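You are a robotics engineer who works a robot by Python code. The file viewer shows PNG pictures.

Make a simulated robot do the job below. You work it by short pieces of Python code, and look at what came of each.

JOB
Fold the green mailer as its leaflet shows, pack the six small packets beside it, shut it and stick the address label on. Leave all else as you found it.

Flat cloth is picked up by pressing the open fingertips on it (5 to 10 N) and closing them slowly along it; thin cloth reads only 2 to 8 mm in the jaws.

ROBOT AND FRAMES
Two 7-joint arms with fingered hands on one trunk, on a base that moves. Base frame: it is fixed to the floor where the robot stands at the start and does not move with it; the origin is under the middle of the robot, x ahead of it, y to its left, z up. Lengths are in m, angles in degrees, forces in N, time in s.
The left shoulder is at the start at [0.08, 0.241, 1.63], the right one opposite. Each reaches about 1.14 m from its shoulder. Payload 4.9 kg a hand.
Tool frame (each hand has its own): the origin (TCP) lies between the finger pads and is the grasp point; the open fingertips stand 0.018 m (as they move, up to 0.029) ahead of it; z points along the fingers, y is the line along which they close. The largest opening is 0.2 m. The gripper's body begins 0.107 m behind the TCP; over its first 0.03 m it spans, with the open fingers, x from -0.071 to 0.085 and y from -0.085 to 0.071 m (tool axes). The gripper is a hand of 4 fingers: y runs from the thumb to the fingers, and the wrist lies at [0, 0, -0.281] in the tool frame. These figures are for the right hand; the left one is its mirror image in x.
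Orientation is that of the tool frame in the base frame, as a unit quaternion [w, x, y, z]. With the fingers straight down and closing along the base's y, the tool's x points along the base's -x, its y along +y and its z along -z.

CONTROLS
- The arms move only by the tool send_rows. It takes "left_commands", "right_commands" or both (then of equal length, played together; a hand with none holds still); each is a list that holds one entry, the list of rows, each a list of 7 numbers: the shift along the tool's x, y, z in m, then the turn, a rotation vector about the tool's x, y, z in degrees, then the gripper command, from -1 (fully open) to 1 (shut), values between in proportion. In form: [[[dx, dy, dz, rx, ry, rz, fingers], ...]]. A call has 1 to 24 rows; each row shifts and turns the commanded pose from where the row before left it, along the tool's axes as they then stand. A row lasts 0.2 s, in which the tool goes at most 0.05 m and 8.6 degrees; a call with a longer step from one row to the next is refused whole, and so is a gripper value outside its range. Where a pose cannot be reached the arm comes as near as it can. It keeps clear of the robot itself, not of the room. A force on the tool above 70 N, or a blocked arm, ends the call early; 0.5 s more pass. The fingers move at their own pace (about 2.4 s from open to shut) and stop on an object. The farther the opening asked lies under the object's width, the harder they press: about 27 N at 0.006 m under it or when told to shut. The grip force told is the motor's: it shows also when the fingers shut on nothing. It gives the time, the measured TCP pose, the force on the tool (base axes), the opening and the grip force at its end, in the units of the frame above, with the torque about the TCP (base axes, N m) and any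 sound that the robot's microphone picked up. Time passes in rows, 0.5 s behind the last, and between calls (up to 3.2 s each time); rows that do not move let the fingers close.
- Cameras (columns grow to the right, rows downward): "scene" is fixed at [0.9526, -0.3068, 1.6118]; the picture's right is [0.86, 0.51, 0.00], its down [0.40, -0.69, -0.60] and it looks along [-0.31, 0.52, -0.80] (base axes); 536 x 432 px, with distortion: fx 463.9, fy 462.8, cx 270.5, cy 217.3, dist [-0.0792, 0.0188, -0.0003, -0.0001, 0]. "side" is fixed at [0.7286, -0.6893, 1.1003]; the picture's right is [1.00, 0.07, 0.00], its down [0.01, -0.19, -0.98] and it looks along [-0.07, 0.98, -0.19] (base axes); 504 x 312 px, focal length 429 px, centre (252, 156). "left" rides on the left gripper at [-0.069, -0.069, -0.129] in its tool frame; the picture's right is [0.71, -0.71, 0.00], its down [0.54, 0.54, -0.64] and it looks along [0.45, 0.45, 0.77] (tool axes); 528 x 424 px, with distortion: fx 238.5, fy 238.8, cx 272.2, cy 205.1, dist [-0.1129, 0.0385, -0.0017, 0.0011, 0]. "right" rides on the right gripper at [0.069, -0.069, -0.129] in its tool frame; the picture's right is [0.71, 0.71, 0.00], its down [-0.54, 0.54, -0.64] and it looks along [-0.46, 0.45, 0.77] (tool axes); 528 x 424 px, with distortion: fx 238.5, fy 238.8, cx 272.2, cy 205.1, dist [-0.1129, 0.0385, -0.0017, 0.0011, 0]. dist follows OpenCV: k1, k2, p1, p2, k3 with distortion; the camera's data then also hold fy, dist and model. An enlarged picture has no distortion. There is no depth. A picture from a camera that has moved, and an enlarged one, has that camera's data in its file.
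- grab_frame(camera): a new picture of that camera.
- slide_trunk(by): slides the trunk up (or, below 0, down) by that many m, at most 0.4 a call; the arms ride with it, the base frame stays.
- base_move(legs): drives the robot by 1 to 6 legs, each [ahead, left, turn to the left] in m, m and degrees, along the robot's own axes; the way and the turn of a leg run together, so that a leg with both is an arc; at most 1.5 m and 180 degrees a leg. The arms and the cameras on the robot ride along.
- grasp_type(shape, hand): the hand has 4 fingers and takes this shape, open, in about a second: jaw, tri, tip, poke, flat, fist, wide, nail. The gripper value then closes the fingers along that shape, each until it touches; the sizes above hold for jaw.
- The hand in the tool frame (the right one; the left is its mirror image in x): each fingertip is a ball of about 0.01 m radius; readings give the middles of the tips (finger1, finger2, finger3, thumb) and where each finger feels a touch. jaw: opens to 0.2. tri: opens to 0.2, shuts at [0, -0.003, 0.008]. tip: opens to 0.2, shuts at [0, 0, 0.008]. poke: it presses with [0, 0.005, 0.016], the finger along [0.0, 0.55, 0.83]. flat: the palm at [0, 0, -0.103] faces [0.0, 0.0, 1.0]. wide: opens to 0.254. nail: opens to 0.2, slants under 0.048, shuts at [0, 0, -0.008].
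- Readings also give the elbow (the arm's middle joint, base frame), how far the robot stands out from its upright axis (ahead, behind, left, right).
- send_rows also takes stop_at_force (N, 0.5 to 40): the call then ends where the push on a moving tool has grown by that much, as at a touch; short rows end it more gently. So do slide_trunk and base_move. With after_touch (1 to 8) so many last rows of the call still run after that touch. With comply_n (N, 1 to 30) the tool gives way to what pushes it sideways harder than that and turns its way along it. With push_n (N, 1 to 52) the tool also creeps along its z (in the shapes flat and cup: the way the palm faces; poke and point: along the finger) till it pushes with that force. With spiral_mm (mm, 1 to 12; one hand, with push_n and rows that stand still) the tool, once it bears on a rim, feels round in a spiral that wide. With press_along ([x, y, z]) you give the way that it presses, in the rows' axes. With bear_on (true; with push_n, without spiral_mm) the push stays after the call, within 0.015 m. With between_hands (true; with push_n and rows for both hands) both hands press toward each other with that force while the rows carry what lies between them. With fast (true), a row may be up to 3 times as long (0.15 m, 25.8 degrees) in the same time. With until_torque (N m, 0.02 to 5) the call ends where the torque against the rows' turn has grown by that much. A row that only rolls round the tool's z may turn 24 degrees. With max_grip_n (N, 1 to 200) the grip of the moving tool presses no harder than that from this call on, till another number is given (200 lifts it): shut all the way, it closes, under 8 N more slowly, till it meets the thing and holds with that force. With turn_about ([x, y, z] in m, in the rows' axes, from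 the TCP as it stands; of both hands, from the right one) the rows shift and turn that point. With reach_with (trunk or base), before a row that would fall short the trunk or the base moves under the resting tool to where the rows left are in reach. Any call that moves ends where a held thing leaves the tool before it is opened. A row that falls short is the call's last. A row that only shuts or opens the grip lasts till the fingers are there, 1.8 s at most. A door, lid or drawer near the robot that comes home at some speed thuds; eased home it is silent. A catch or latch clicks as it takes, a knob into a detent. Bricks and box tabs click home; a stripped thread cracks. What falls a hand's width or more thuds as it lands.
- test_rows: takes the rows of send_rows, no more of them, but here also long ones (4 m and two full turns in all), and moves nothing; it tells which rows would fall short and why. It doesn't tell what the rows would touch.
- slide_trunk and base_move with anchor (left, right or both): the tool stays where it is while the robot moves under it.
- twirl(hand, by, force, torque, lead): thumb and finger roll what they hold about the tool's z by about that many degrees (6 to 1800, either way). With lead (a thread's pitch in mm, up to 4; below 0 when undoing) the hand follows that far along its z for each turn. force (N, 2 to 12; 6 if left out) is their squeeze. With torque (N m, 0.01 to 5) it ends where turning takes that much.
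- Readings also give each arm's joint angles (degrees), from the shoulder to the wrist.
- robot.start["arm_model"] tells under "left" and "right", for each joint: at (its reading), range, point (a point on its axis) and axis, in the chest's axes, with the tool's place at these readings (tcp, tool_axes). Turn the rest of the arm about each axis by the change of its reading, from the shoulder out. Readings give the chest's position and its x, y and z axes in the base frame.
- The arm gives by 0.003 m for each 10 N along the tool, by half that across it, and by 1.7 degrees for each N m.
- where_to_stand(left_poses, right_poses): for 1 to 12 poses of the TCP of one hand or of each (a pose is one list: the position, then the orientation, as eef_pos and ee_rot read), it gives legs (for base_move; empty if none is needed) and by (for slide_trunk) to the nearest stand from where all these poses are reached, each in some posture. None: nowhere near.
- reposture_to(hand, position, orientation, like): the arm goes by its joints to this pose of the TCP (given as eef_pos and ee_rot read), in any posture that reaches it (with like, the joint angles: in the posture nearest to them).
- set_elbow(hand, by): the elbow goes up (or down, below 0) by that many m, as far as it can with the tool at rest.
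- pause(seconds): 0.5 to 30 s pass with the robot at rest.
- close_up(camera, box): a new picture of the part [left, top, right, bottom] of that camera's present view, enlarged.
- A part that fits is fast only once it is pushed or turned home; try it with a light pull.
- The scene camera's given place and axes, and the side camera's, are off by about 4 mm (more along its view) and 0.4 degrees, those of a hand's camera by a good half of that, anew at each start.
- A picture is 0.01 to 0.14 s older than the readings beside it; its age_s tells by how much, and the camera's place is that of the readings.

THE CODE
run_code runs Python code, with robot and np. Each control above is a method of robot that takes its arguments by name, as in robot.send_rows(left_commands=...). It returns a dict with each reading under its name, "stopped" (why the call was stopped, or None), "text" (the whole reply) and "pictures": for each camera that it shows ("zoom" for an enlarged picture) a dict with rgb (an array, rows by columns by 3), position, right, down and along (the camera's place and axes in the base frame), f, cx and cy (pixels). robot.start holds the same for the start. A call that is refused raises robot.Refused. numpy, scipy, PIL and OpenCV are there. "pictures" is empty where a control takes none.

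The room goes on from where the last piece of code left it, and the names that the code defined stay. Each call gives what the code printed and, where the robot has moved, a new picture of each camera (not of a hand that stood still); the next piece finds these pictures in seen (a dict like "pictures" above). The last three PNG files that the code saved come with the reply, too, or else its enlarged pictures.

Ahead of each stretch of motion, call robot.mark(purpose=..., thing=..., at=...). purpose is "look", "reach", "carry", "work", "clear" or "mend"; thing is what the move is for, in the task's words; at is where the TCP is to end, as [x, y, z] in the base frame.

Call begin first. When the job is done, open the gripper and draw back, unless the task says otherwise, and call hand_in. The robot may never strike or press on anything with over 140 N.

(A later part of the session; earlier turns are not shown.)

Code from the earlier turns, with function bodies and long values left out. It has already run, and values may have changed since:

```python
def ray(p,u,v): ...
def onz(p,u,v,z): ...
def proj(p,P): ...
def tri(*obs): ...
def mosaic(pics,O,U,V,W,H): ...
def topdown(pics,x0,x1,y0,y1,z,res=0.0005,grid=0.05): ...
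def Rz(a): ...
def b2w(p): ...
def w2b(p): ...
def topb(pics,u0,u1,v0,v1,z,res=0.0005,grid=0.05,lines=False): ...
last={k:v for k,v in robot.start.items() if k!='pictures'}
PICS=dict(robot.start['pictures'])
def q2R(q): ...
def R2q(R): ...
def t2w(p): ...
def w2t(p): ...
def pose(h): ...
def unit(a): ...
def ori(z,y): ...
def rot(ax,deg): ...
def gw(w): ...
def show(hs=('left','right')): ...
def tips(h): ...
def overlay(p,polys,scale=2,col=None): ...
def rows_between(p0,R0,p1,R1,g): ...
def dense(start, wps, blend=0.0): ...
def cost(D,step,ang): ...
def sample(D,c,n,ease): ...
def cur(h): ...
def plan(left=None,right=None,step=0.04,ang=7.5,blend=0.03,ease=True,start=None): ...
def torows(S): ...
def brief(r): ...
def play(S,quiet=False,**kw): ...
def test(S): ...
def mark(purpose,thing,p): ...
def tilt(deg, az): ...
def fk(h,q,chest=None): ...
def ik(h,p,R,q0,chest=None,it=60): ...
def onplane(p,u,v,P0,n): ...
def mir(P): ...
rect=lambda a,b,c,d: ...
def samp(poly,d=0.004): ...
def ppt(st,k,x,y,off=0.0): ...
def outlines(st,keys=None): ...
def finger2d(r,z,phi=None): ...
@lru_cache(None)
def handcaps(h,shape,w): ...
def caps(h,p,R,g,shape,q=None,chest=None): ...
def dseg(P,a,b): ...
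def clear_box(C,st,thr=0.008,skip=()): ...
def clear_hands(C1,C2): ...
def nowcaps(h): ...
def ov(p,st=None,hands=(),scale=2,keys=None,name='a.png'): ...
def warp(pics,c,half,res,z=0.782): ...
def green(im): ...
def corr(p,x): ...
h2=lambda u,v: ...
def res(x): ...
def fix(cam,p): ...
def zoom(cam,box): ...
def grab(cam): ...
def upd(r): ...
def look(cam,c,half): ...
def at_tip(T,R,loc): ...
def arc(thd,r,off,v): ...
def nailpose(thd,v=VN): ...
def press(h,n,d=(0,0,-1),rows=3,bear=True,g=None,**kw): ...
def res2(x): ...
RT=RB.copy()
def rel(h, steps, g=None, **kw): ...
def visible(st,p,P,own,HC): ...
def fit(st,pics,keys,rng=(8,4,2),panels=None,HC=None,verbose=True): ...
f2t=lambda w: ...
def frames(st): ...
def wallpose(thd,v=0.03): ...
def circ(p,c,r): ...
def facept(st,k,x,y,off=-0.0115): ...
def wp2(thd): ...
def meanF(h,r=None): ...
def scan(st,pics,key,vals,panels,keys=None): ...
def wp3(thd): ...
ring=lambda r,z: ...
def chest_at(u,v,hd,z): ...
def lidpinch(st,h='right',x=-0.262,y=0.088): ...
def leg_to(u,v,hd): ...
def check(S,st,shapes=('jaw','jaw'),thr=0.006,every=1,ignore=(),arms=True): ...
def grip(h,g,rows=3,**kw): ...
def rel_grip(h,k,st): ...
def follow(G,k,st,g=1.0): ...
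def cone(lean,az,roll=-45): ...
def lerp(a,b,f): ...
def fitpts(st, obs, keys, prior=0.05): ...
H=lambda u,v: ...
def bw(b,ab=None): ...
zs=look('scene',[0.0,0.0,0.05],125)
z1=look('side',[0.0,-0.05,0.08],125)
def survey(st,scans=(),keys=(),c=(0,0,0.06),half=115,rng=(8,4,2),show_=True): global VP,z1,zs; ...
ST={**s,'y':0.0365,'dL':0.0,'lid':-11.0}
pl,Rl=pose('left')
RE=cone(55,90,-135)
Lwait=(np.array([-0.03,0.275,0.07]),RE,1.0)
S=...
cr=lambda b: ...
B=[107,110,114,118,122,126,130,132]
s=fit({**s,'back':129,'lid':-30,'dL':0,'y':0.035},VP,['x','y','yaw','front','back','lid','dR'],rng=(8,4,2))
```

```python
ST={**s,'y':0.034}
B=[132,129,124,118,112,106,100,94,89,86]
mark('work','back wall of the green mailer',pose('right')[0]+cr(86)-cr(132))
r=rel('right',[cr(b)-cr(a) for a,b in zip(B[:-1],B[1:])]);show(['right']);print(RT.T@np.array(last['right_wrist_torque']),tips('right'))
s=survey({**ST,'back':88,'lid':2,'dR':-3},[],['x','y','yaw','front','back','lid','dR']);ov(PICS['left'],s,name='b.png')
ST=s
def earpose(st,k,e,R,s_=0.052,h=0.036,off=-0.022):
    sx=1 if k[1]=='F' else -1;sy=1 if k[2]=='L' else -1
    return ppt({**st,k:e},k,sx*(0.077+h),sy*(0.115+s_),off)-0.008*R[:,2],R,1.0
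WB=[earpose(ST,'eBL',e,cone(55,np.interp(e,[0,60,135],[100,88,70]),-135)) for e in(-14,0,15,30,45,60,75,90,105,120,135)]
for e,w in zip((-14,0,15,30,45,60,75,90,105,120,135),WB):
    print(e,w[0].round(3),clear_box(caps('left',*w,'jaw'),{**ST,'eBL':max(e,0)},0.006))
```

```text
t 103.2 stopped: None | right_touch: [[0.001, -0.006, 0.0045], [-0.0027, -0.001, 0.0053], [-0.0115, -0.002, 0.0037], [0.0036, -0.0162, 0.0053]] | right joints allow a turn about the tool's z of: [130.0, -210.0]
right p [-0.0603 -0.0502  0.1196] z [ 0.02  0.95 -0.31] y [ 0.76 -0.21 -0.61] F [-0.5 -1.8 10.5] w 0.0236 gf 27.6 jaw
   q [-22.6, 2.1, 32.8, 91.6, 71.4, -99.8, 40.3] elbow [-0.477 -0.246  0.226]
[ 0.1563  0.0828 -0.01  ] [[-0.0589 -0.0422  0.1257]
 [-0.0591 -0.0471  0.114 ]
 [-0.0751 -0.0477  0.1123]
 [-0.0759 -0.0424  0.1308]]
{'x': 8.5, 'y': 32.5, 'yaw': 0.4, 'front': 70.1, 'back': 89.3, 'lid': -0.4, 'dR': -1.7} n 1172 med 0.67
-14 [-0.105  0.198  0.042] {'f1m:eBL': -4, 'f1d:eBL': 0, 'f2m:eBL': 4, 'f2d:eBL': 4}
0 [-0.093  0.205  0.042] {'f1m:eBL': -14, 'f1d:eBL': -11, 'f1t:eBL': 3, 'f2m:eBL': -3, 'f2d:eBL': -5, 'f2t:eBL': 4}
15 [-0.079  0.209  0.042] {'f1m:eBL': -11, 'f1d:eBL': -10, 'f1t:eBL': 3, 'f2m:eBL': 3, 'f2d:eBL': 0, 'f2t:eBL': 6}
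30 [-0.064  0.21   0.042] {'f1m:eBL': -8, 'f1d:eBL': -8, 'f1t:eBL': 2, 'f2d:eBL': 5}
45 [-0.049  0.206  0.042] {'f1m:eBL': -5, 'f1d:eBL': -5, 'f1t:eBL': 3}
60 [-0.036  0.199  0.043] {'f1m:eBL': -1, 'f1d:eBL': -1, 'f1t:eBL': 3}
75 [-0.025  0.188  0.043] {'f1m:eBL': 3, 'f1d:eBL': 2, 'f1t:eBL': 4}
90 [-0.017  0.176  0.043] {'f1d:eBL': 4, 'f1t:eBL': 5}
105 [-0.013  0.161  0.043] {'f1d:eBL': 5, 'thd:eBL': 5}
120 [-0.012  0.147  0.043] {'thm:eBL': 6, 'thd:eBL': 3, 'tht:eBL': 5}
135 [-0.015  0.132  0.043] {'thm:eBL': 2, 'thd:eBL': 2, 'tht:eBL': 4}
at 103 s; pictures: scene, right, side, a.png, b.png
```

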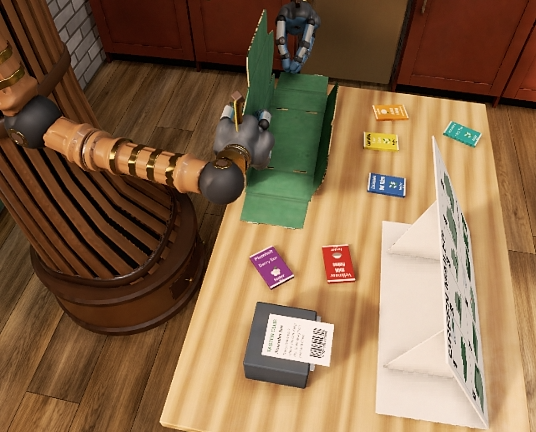

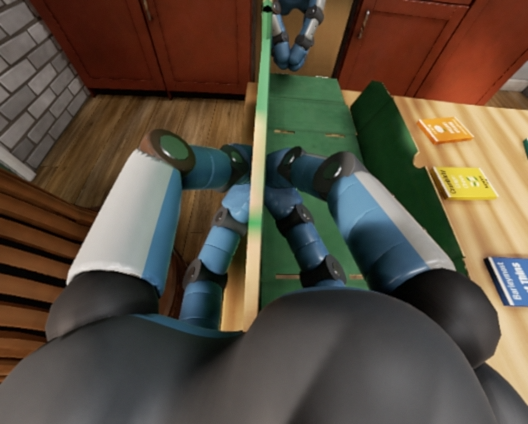

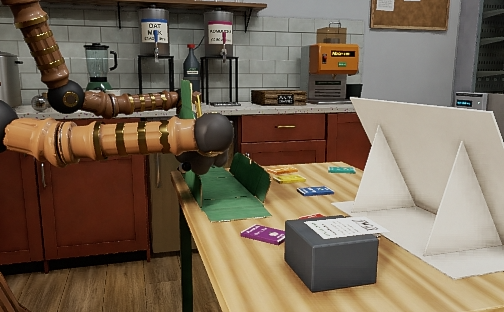

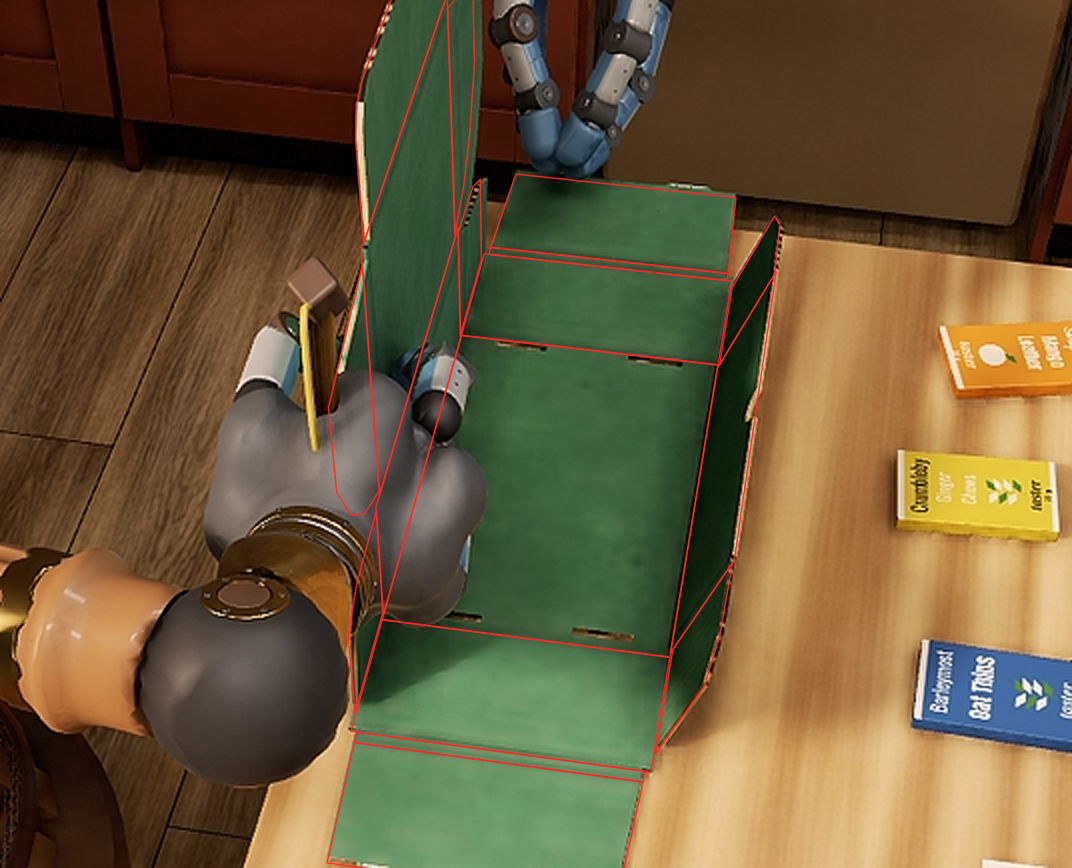

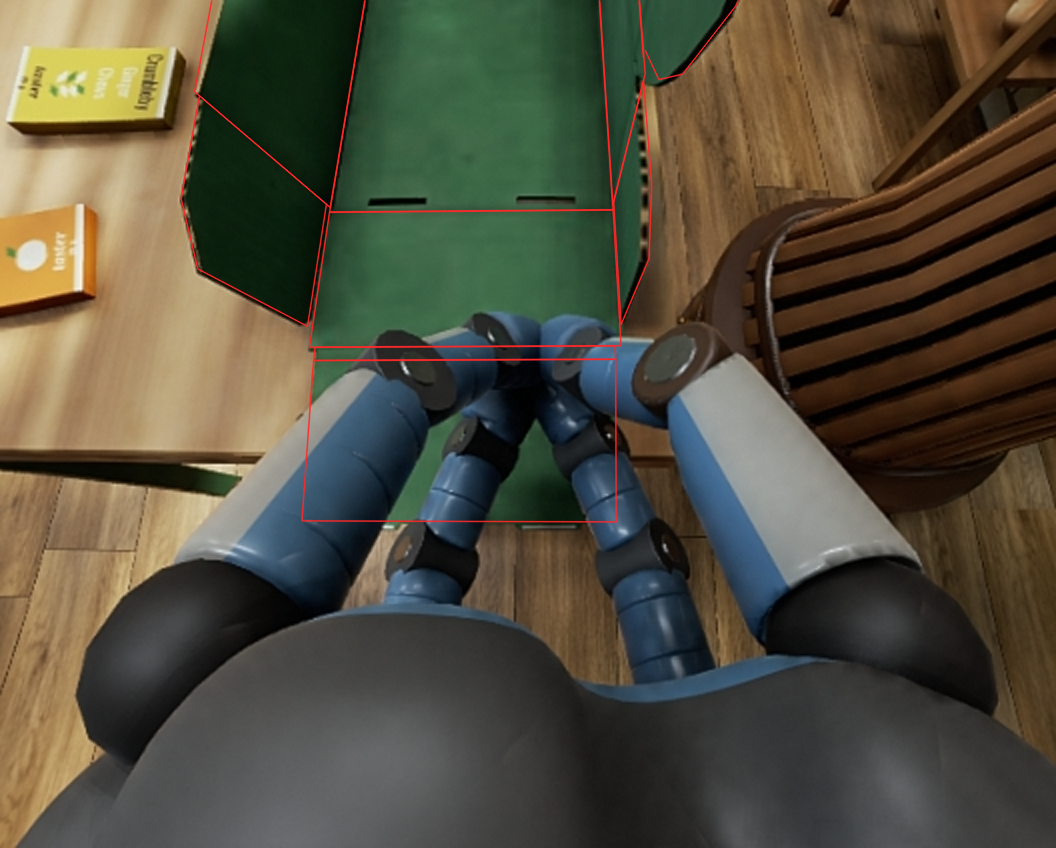

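```python
pr,Rr=pose('right');ST={**ST,'back':85.5,'lid':2.0,'dR':0.0}
def eb(e): return earpose(ST,'eBL',e,cone(55,np.interp(e,[0,60,135],[100,88,72]),-135),off=np.interp(e,[0,60,100],[-0.024,-0.021,-0.0175]))
w0=eb(-28)
S=plan(left=[(np.array([-0.10,0.262,0.052]),w0[1],1.0),w0],right=[(pr+[-0.005,0,0],Rr,1.0)],step=0.025,blend=0.015)
check(S,ST,ignore=('lid','dR'))
mark('reach','left rear ear of the green mailer',w0[0]);r=play(S)
S=plan(left=[eb(e) for e in(-14,0,15,30,45,60,75,90,105,120,132,140)],step=0.014,blend=0.005)
mark('work','left rear ear of the green mailer',S['left'][-1][0]);r=play(S);show()
s=survey({**ST,'eBL':136},[],['x','y','yaw','front','back','lid','eBL'],rng=(10,6,3,2));ov(PICS['left'],s,name='b.png');ov(PICS['right'],s,name='c.png')
```

```text
5 ('left', {'f1m:eBL': 1, 'f1d:eBL': 2})
6 ('left', {'f1m:eBL': 2})
7 ('left', {'f1m:eBL': 3})
t 105.1 stopped: None | right_touch: [[0.002, -0.0061, 0.005], [-0.0033, -0.0002, 0.0047], [-0.0112, -0.0017, 0.0043], [0.0042, -0.0158, 0.0037]] | left joints allow a turn about the tool's z of: [210.0, -140.0] | right joints allow a turn about the tool's z of: [130.0, -210.0]
t 108.4 stopped: None | right_touch: [[0.0027, -0.0058, 0.005], [-0.0038, -0.0015, 0.0053], [-0.0107, -0.0017, 0.0058], [0.0038, -0.0159, 0.0046]] | left joints allow a turn about the tool's z of: [200.0, -140.0]
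left p [-0.0213  0.1246  0.0446] z [-0.25 -0.78 -0.57] y [ 0.8   0.17 -0.58] F [ 1.2 -0.3  0.6] w 0.0 gf 27.4 jaw
   q [35.8, 20.5, -37.1, 71.2, 65.1, -104.0, 32.1] elbow [-0.365  0.327  0.263]
right p [-0.0649 -0.0503  0.1203] z [ 0.01  0.95 -0.3 ] y [ 0.76 -0.21 -0.61] F [-1.4 -0.9 10.6] w 0.0228 gf 27.4 jaw
   q [-22.7, 1.4, 32.6, 92.2, 71.8, -99.6, 40.4] elbow [-0.481 -0.247  0.228]
{'x': 8.9, 'y': 34.2, 'yaw': 0.3, 'front': 70.0, 'back': 87.2, 'lid': 1.1, 'eBL': 142.0} n 1138 med 0.67
at 108 s; pictures: scene, right, left, side, a.png, b.png, c.png
```

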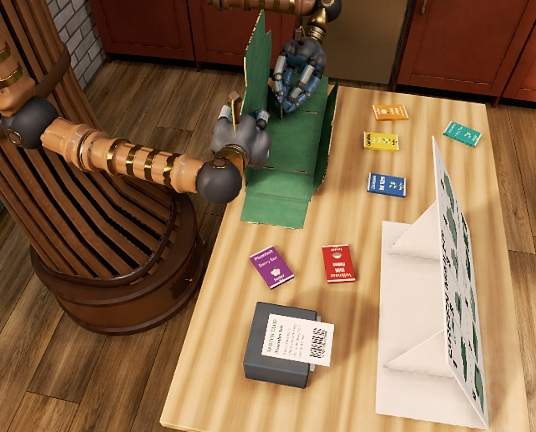

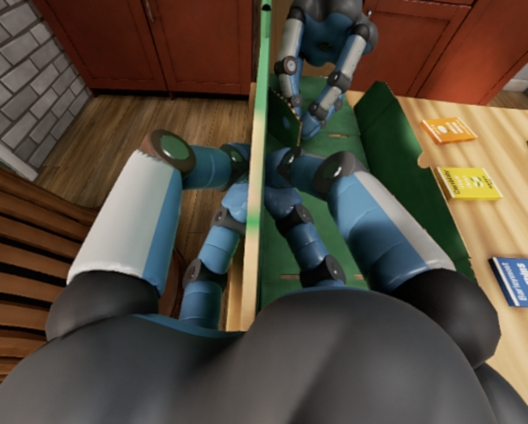

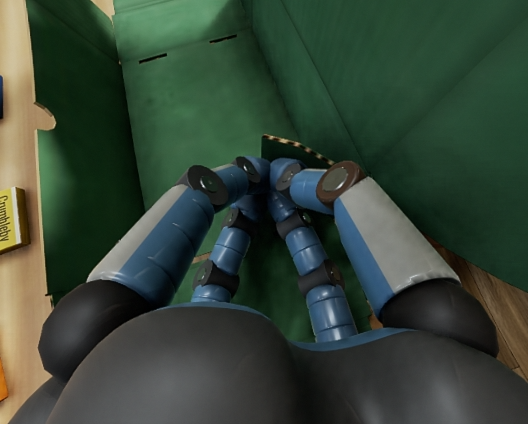

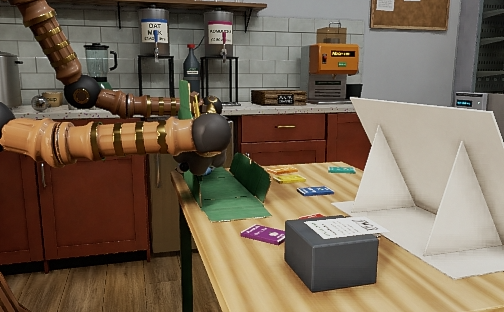

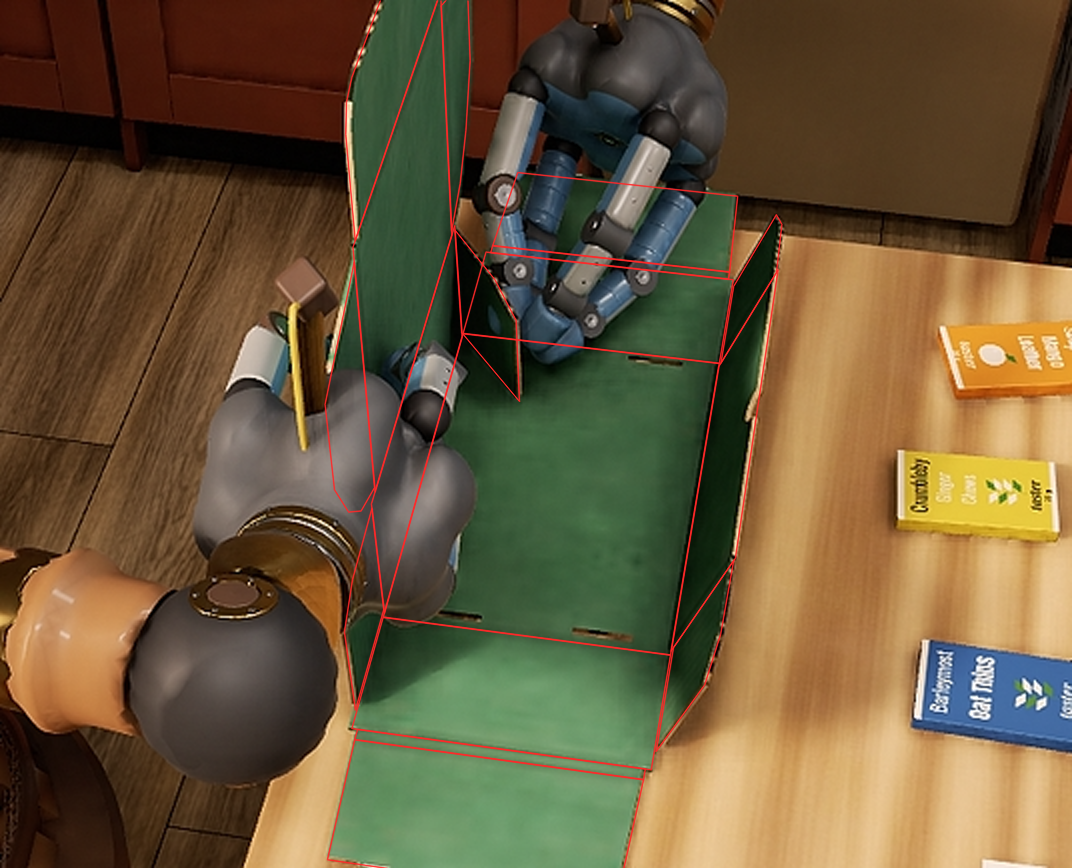

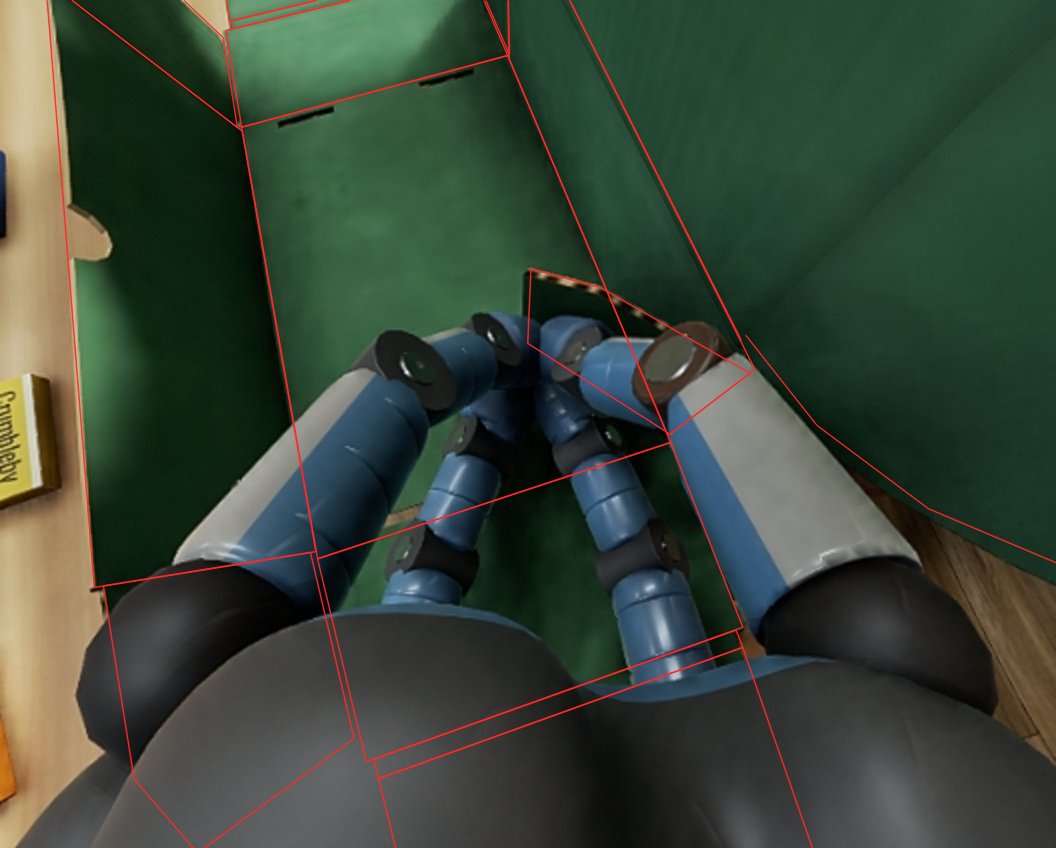

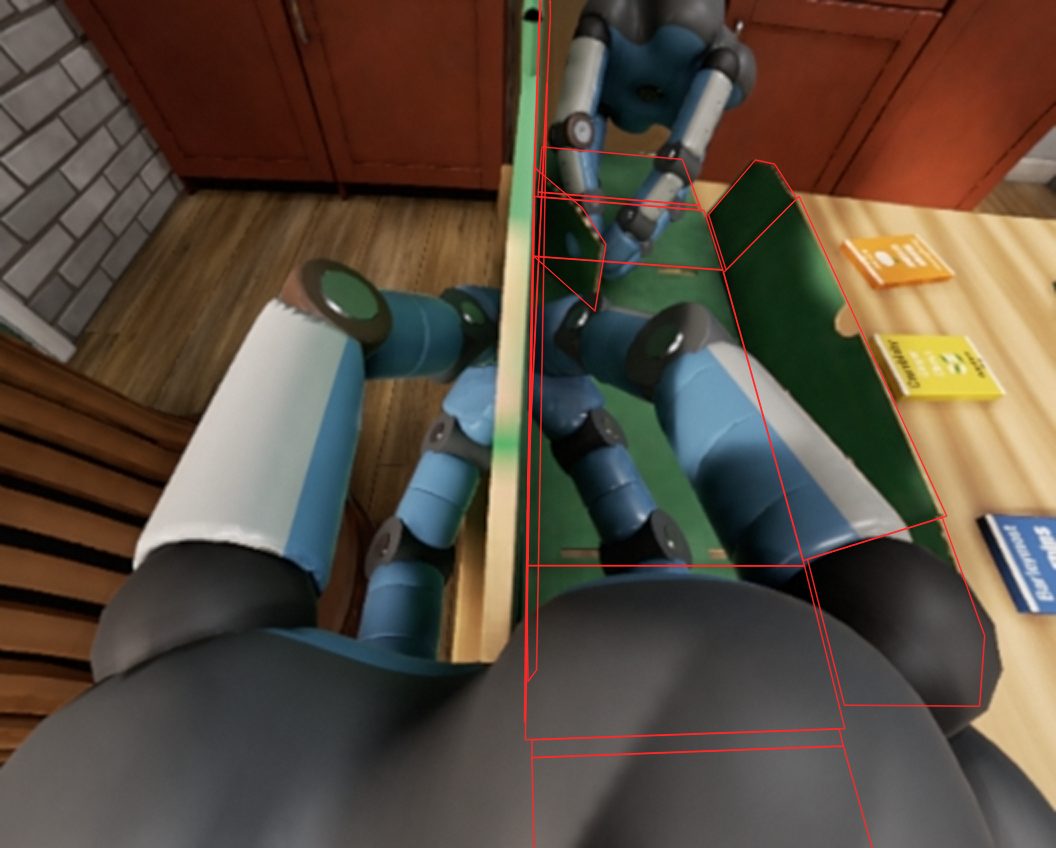

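```python
ST=s
def eb2(e): return earpose(ST,'eBL',e,cone(np.interp(e,[140,170],[55,48]),np.interp(e,[140,170],[72,52]),-135),off=-0.0175)
for e in(150,160,170,174):
    w=eb2(e);q,er=ik('left',w[0],w[1],last['left_joint angles']);print(e,w[0].round(3),round(er,4),q.round(0),clear_box(caps('left',*w,'jaw',q),{**ST,'eBL':e},0.008),clear_hands(caps('left',*w,'jaw'),nowcaps('right')))
S=plan(left=[eb2(e) for e in(150,160,170)],step=0.008,ang=4,blend=0.004)
mark('work','left rear ear of the green mailer',S['left'][-1][0]);r=play(S);show()
s=survey({**ST,'eBL':165},[],['x','y','yaw','front','back','lid','eBL'],rng=(8,4,2))
```

```text
150 [-0.027  0.118  0.044] 0.0 [  33.   24.  -39.   68.   65. -106.   29.] {'thp:lid': 5, 'thm:lid': 7, 'f1d:eBL': 6, 'f1t:eBL': 7, 'f3d:eBL': 4, 'f3t:eBL': 5, 'thm:eBL': -6, 'thd:eBL': -6, 'tht:eBL': -1, 'thp:dL': 4, 'thm:dL': 6} (139, 'f1m/f2d')
160 [-0.033  0.111  0.044] 0.0 [  31.   26.  -41.   67.   64. -107.   26.] {'thm:back': 3, 'thd:back': 5, 'thp:lid': 0, 'thm:lid': 2, 'f1d:eBL': 7, 'f1t:eBL': 7, 'f3d:eBL': 4, 'f3t:eBL': 5, 'thm:eBL': -8, 'thd:eBL': -8, 'tht:eBL': -1, 'thp:dL': 0, 'thm:dL': 2} (128, 'f1m/f2d')
170 [-0.04   0.105  0.044] 0.0001 [  30.   27.  -44.   67.   62. -109.   24.] {'thp:back': 7, 'thm:back': -3, 'thd:back': -3, 'tht:back': 7, 'thp:lid': -6, 'thm:lid': -4, 'thd:lid': 5, 'f1d:eBL': 7, 'f1t:eBL': 7, 'f3d:eBL': 3, 'f3t:eBL': 5, 'thm:eBL': -10, 'thd:eBL': -9, 'tht:eBL': -2, 'thp:dL': -5, 'thm:dL': -3} (114, 'f1p/f1d')
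174 [-0.044  0.104  0.044] 0.0001 [  30.   27.  -44.   68.   62. -109.   24.] {'f3d:back': 6, 'thp:back': 6, 'thm:back': -7, 'thd:back': -6, 'tht:back': 3, 'thp:lid': -9, 'thm:lid': -7, 'thd:lid': 3, 'f1d:eBL': 8, 'f3m:eBL': 7, 'f3d:eBL': 2, 'f3t:eBL': 4, 'thm:eBL': -10, 'thd:eBL': -10, 'tht:eBL': -2, 'thp:dL': -7, 'thm:dL': -5} (112, 'f1p/f1d')
t 110.3 stopped: None | right_touch: [[0.003, -0.0061, 0.0049], [-0.0036, -0.0011, 0.0044], [-0.0112, -0.0025, 0.0044], [0.0043, -0.0159, 0.0054]] | left joints allow a turn about the tool's z of: [200.0, -150.0]
left p [-0.0416  0.1057  0.0458] z [-0.46 -0.58 -0.67] y [ 0.85 -0.07 -0.53] F [ 0.8  0.2 -0.8] w 0.0 gf 27.3 jaw
   q [30.1, 26.0, -43.1, 69.2, 61.3, -110.0, 24.1] elbow [-0.325  0.326  0.281]
right p [-0.0652 -0.05    0.121 ] z [ 0.01  0.95 -0.31] y [ 0.76 -0.21 -0.61] F [-1.7  0.2  9.9] w 0.0228 gf 27.1 jaw
   q [-22.7, 1.3, 32.6, 92.3, 71.8, -99.6, 40.5] elbow [-0.485 -0.245  0.223]
{'x': 8.4, 'y': 36.9, 'yaw': 0.7, 'front': 70.0, 'back': 86.8, 'lid': 1.7, 'eBL': 169.8} n 982 med 0.63
at 110 s; pictures: scene, left, side, a.png
```

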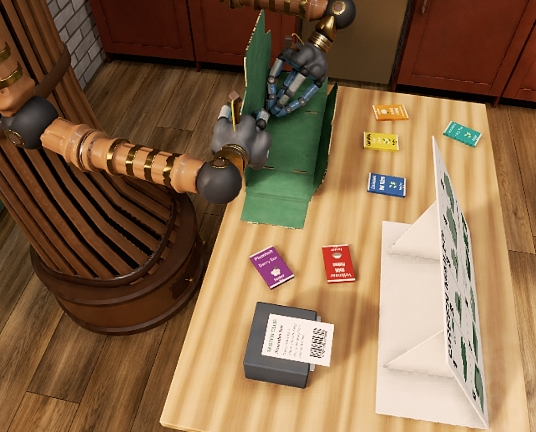

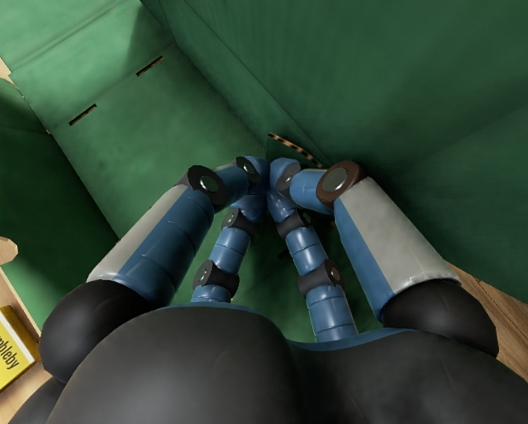

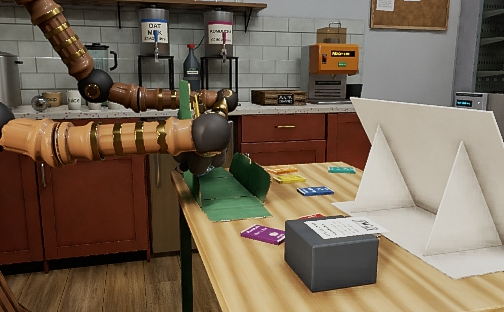

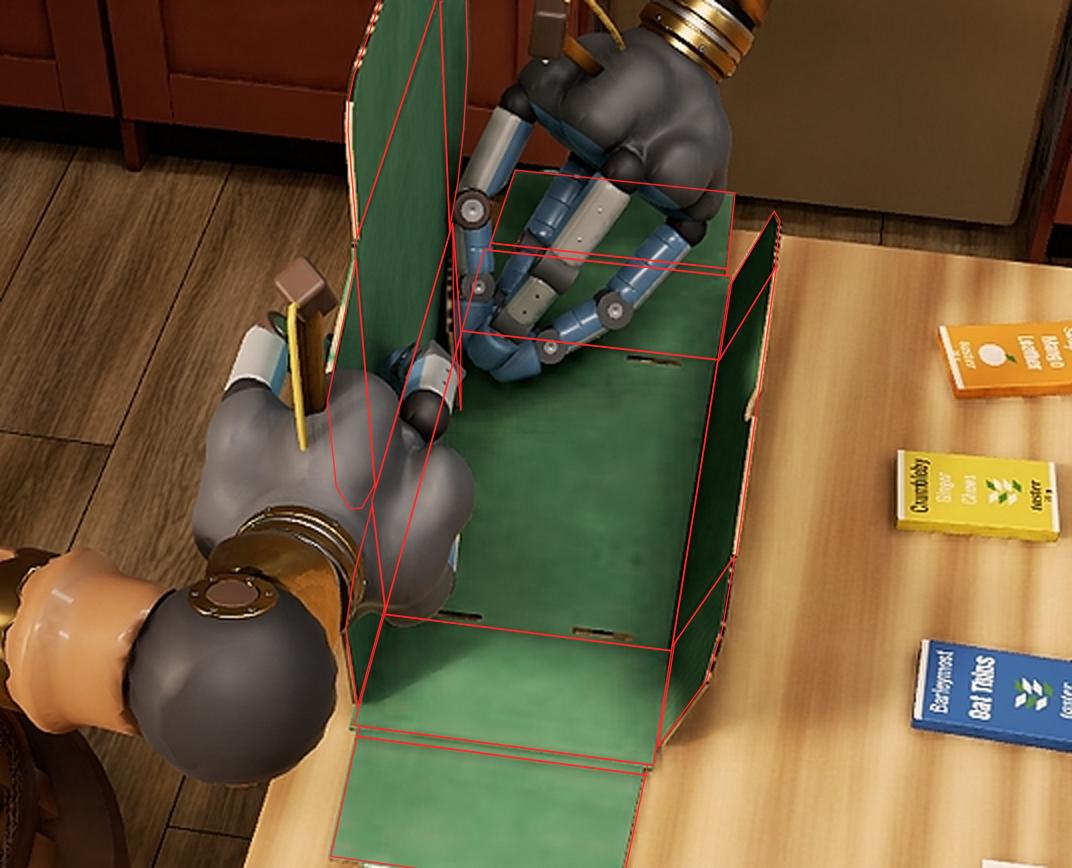

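```python
ST={**s,'y':0.034,'yaw':0.4,'eBL':88.0}
FA=lambda e:np.interp(e,[-30,0,45,90,135,170],[70,86,84,71,61,55])
def ef(e,side='L'):
    sg=1 if side=='L' else -1
    R=cone(np.interp(e,[0,90,170],[56,50,32]),sg*np.interp(e,[0,60,170],[80,90,112]),-135 if side=='L' else RROLL)
    return earpose({**ST,'front':FA(e)},'eF'+side,e,R,h=0.03,off=np.interp(e,[0,60,100],[-0.024,-0.021,-0.0175]))
E=[-30,-15,0,15,30,45,60,75,90,105,120,135,150,162,172]
q=last['left_joint angles']
for e in E:
    w=ef(e);q,er=ik('left',w[0],w[1],q);print(e,w[0].round(3),round(er,4),q.round(0),clear_box(caps('left',*w,'jaw',q),{**ST,'eFL':max(e,0),'front':FA(e)},0.003))
w0=ef(-30);pl,Rl=pose('left')
S=plan(left=[(pl+[0.035,0.035,0.005],cone(52,68,-135),1.0),(np.array([0.03,0.235,0.055]),cone(55,78,-135),1.0),(np.array([0.10,0.262,0.05]),w0[1],1.0),(np.array([w0[0][0]+0.005,0.245,0.04]),w0[1],1.0),w0],step=0.025,blend=0.012)
check(S,ST,ignore=('eBL',))
```

```text
-30 [0.14  0.189 0.018] 0.0194 [ 17.  52. -31.   9.  79. -88.   9.] {'thp:eFL': -6, 'thm:eFL': -12, 'f2p:table': -1, 'f2m:table': -6, 'f2d:table': -6, 'f2t:table': -2, 'f3p:table': -1, 'f3m:table': -6, 'f3d:table': -6, 'f3t:table': -2}
-15 [0.128 0.2   0.028] 0.0093 [ 18.  53. -35.   9.  82. -89.   9.] {'thm:eFL': -11, 'thd:eFL': -2}
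0 [0.111 0.208 0.034] 0.0019 [ 17.  55. -34.   3.  82. -90.   5.] {'f3m:eFL': -1, 'f3d:eFL': -2, 'thm:eFL': -14, 'thd:eFL': -11}
15 [0.096 0.212 0.035] 0.0182 [ 18.  54. -35.   3.  82. -90.   5.] {'f3d:eFL': 3, 'thm:eFL': -13, 'thd:eFL': -10}
30 [0.081 0.212 0.037] 0.0354 [ 19.  54. -35.   3.  83. -90.   6.] {'thm:eFL': -10, 'thd:eFL': -9, 'tht:eFL': 2}
45 [0.066 0.208 0.038] 0.0531 [ 19.  53. -36.   3.  85. -90.   7.] {'thm:eFL': -7, 'thd:eFL': -6, 'tht:eFL': 2}
60 [0.056 0.2   0.042] 0.0699 [ 19.  53. -37.   3.  86. -89.   8.] {'thm:eFL': -4, 'thd:eFL': -4, 'tht:eFL': 2}
75 [0.048 0.188 0.047] 0.0872 [ 18.  52. -38.   3.  88. -88.  10.] {'thm:eFL': -1, 'thd:eFL': -1, 'tht:eFL': 2}
90 [0.044 0.174 0.052] 0.1026 [ 17.  52. -40.   3.  91. -87.  12.] {'f1d:eFL': 2, 'thd:eFL': 0, 'tht:eFL': 2}
105 [0.044 0.158 0.056] 0.1197 [ 15.  53. -43.   3.  93. -85.  16.] {'f1m:eFL': 3, 'f1d:eFL': -1, 'f1t:eFL': 1, 'thd:eFL': 1, 'tht:eFL': 2}
120 [0.048 0.144 0.058] 0.1328 [ 13.  54. -46.   3.  94. -82.  21.] {'f1m:eFL': 1, 'f1d:eFL': -2, 'f1t:eFL': 0}
135 [0.055 0.13  0.058] 0.1414 [ 11.  55. -50.   3.  96. -79.  27.] {'f1m:eFL': 0, 'f1d:eFL': -2, 'f1t:eFL': 0}
150 [0.064 0.118 0.055] 0.1455 [  8.  56. -54.   3.  97. -76.  33.] {'f1m:eFL': 0, 'f1d:eFL': -2, 'f1t:eFL': 0, 'f3p:eBL': 0, 'f3m:eBL': 2}
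162 [0.073 0.11  0.051] 0.1456 [  6.  57. -58.   3.  98. -73.  39.] {'f1m:eFL': 0, 'f1d:eFL': -2, 'f1t:eFL': 0, 'f2d:eFL': 1, 'f2t:eFL': 3}
172 [0.08  0.104 0.047] 0.1428 [  5.  57. -62.   3.  99. -71.  43.] {'f1m:eFL': 0, 'f1d:eFL': -1, 'f1t:eFL': 1, 'f2m:eFL': 2, 'f2d:eFL': 0, 'f2t:eFL': 2}
0 ('left', {'thm:back': -3, 'thd:back': -3, 'thp:lid': -6, 'thm:lid': -4, 'thd:lid': 3, 'thp:dL': -5, 'thm:dL': -3})
1 ('left', {'thm:back': 4, 'thd:back': 4, 'thp:lid': 1, 'thm:lid': 3, 'thp:dL': 0, 'thm:dL': 2})
11 ('left', 'ik', np.float64(0.008))
12 ('left', 'ik', np.float64(0.021))
13 ('left', 'ik', np.float64(0.022)) ('left', {'thm:eFL': 1, 'thd:eFL': 4})
14 ('left', 'ik', np.float64(0.02)) ('left', {'thp:eFL': 2, 'thm:eFL': -7, 'thd:eFL': 5, 'f2p:table': 3, 'f2m:table': -2, 'f2d:table': -2, 'f2t:table': 2, 'f3p:table': 3, 'f3m:table': -2, 'f3d:table': -2, 'f3t:table': 2})
15 ('left', 'ik', np.float64(0.02)) ('left', {'thp:eFL': -6, 'thm:eFL': -12, 'thd:eFL': 5, 'f2p:table': -1, 'f2m:table': -6, 'f2d:table': -6, 'f2t:table': -2, 'f3p:table': -1, 'f3m:table': -6, 'f3d:table': -6, 'f3t:table': -2})
at 110 s; pictures: none, as the robot has not moved
```

```python
def ef(e,side='L',roll=-135):
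    sg=1 if side=='L' else -1
    R=cone(np.interp(e,[0,90,170],[54,48,30]),sg*np.interp(e,[0,90,170],[96,96,110]),roll)
    p,R,g=earpose({**ST,'front':FA(max(e,0))},'eF'+side,max(e,0),R,h=0.03,s_=np.interp(e,[0,60],[0.057,0.052]),off=np.interp(e,[0,60,100],[-0.028,-0.022,-0.0175]))
    if e<0: p=p+[-e/30*0.036,0,0]
    return p,R,g
q=last['left_joint angles']
for e in E:
    w=ef(e);q,er=ik('left',w[0],w[1],last['left_joint angles'],None,150);print(e,w[0].round(3),round(er,4),q.round(0),clear_box(caps('left',*w,'jaw',q),{**ST,'eFL':max(e,0),'front':FA(e)},0.003))
w0=ef(-30)
S=plan(left=[(pl+[0.035,0.035,0.005],cone(52,68,-135),1.0),(np.array([0.03,0.235,0.055]),cone(55,84,-135),1.0),(np.array([0.11,0.262,0.045]),w0[1],1.0),(np.array([w0[0][0]+0.003,0.24,0.038]),w0[1],1.0),w0],step=0.025,blend=0.012)
check(S,ST,ignore=('eBL',));test(S)
```

```text
-30 [0.15  0.213 0.034] 0.0 [ 28.  38. -27.  41.  71. -85.  32.] {'thm:eFL': 3}
-15 [0.132 0.213 0.034] 0.0 [ 30.  34. -28.  48.  70. -86.  34.] {'thm:eFL': -6, 'thd:eFL': 1}
0 [0.114 0.213 0.034] 0.0002 [ 33.  31. -28.  53.  68. -88.  35.] {'f3m:eFL': -4, 'f3d:eFL': -4, 'thm:eFL': -14, 'thd:eFL': -8}
15 [0.097 0.217 0.035] 0.0001 [ 35.  28. -29.  58.  66. -89.  37.] {'f3m:eFL': 3, 'f3d:eFL': 1, 'thm:eFL': -13, 'thd:eFL': -9}
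30 [0.081 0.215 0.037] 0.0001 [ 37.  25. -30.  64.  64. -91.  39.] {'thm:eFL': -12, 'thd:eFL': -9}
45 [0.066 0.21  0.039] 0.0 [ 38.  22. -31.  68.  62. -92.  41.] {'thm:eFL': -9, 'thd:eFL': -8}
60 [0.056 0.2   0.042] 0.0001 [ 39.  20. -31.  72.  60. -93.  43.] {'thm:eFL': -6, 'thd:eFL': -6, 'tht:eFL': 2}
75 [0.048 0.188 0.047] 0.0002 [ 39.  19. -32.  76.  59. -93.  45.] {'thm:eFL': -2, 'thd:eFL': -2, 'tht:eFL': 2}
90 [0.044 0.174 0.052] 0.0 [ 39.  18. -33.  79.  57. -93.  47.] {'f1d:eFL': 2, 'thd:eFL': 0, 'tht:eFL': 2}
105 [0.045 0.158 0.056] 0.0 [ 38.  16. -34.  84.  53. -92.  53.] {'f1m:eFL': 2, 'f1d:eFL': -1, 'f1t:eFL': 1, 'thd:eFL': 1, 'tht:eFL': 2}
120 [0.048 0.144 0.058] 0.0 [ 37.  15. -35.  87.  49. -90.  58.] {'f1m:eFL': 0, 'f1d:eFL': -2, 'f1t:eFL': 0}
135 [0.055 0.13  0.058] 0.0 [ 35.  15. -36.  88.  45. -89.  63.] {'f1m:eFL': -1, 'f1d:eFL': -2, 'f1t:eFL': 0}
150 [0.064 0.117 0.055] 0.0 [ 33.  15. -37.  89.  41. -87.  69.] {'f1m:eFL': -1, 'f1d:eFL': -2, 'f1t:eFL': 0, 'f3p:eBL': 2}
162 [0.073 0.109 0.051] 0.0 [ 31.  16. -38.  88.  39. -86.  73.] {'f1m:eFL': -1, 'f1d:eFL': -2, 'f1t:eFL': 0, 'f2d:eFL': 1, 'f2t:eFL': 3}
172 [0.081 0.104 0.047] 0.0002 [ 30.  18. -38.  87.  37. -85.  76.] {'f1m:eFL': -1, 'f1d:eFL': -2, 'f1t:eFL': 1, 'f2m:eFL': 2, 'f2d:eFL': -1, 'f2t:eFL': 1}
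0 ('left', {'thm:back': -3, 'thd:back': -3, 'thp:lid': -6, 'thm:lid': -4, 'thd:lid': 3, 'thp:dL': -5, 'thm:dL': -3})
1 ('left', {'thm:back': 4, 'thd:back': 4, 'thp:lid': 1, 'thm:lid': 3, 'thp:dL': 0, 'thm:dL': 2})
14 ('left', {'thm:eFL': 3})
every row is in reach
left fingertips at the last pose, as now bent (base frame): [[0.636, 0.692, 0.814], [0.635, 0.7, 0.803], [0.624, 0.694, 0.804], [0.624, 0.687, 0.815]]
at 110 s; pictures: scene, side
```

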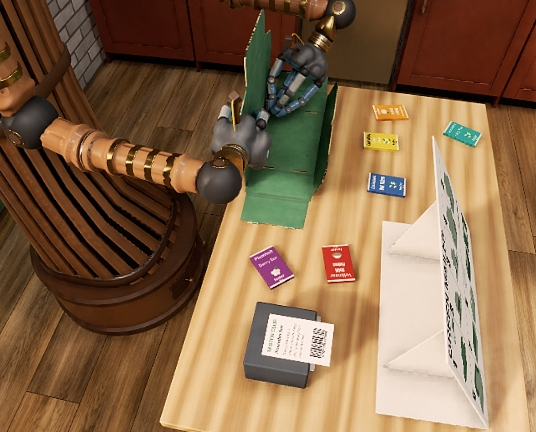

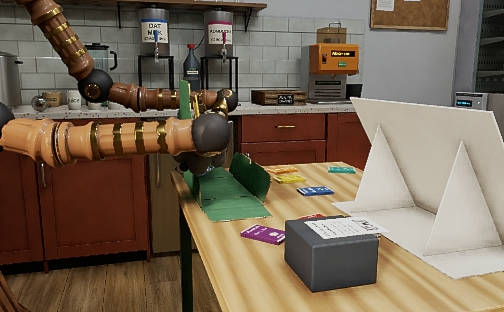

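```python
mark('reach','left front ear of the green mailer',w0[0]);r=play(S)
s=survey(ST,[('eBL',np.arange(60,110,3),['eBL'])],['x','y','yaw','front','back','lid','eBL'],show_=False);ST=s
S=plan(left=[ef(e) for e in E[1:]],step=0.014,blend=0.005)
mark('work','left front ear of the green mailer',S['left'][-1][0]);r=play(S);show()
s=survey({**ST,'eFL':165,'front':58},[],['x','y','yaw','front','back','lid','eBL','eFL'],rng=(10,6,3,2));ov(PICS['right'],s,name='b.png')
```

```text
t 113.6 stopped: None | right_touch: [[0.0015, -0.0061, 0.0046], [-0.0035, -0.0009, 0.0049], [-0.0116, -0.003, 0.0049], [0.0042, -0.0156, 0.0047]] | left joints allow a turn about the tool's z of: [200.0, -140.0]
eBL best 90.0 score 0.122 median 0.073
{'x': 8.6, 'y': 31.8, 'yaw': 0.6, 'front': 70.2, 'back': 87.1, 'lid': 1.3, 'eBL': 85.6} n 1246 med 0.63
t 117.6 stopped: None | right_touch: [[0.002, -0.0062, 0.0051], [-0.0035, -0.0019, 0.0045], [-0.0111, -0.0035, 0.0048], [0.0041, -0.0167, 0.0052]] | left joints allow a turn about the tool's z of: [280.0, -100.0]
left p [0.0808 0.1024 0.0478] z [ 0.17 -0.47 -0.87] y [ 0.45  0.82 -0.36] F [-0.1  0.8  0.2] w 0.0 gf 27.0 jaw
   q [30.1, 16.9, -38.8, 88.2, 36.7, -85.7, 76.3] elbow [-0.379  0.294  0.249]
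right p [-0.065  -0.0501  0.121 ] z [ 0.02  0.95 -0.31] y [ 0.76 -0.21 -0.61] F [-1.8  1.3  9. ] w 0.0229 gf 26.9 jaw
   q [-22.7, 1.3, 32.6, 92.4, 71.8, -99.6, 40.6] elbow [-0.481 -0.248  0.222]
{'x': 9.6, 'y': 33.7, 'yaw': 0.0, 'front': 53.9, 'back': 86.5, 'lid': 1.7, 'eBL': 86.0, 'eFL': 163.0} n 1043 med 0.51
at 118 s; pictures: scene, left, side, a.png, b.png
```

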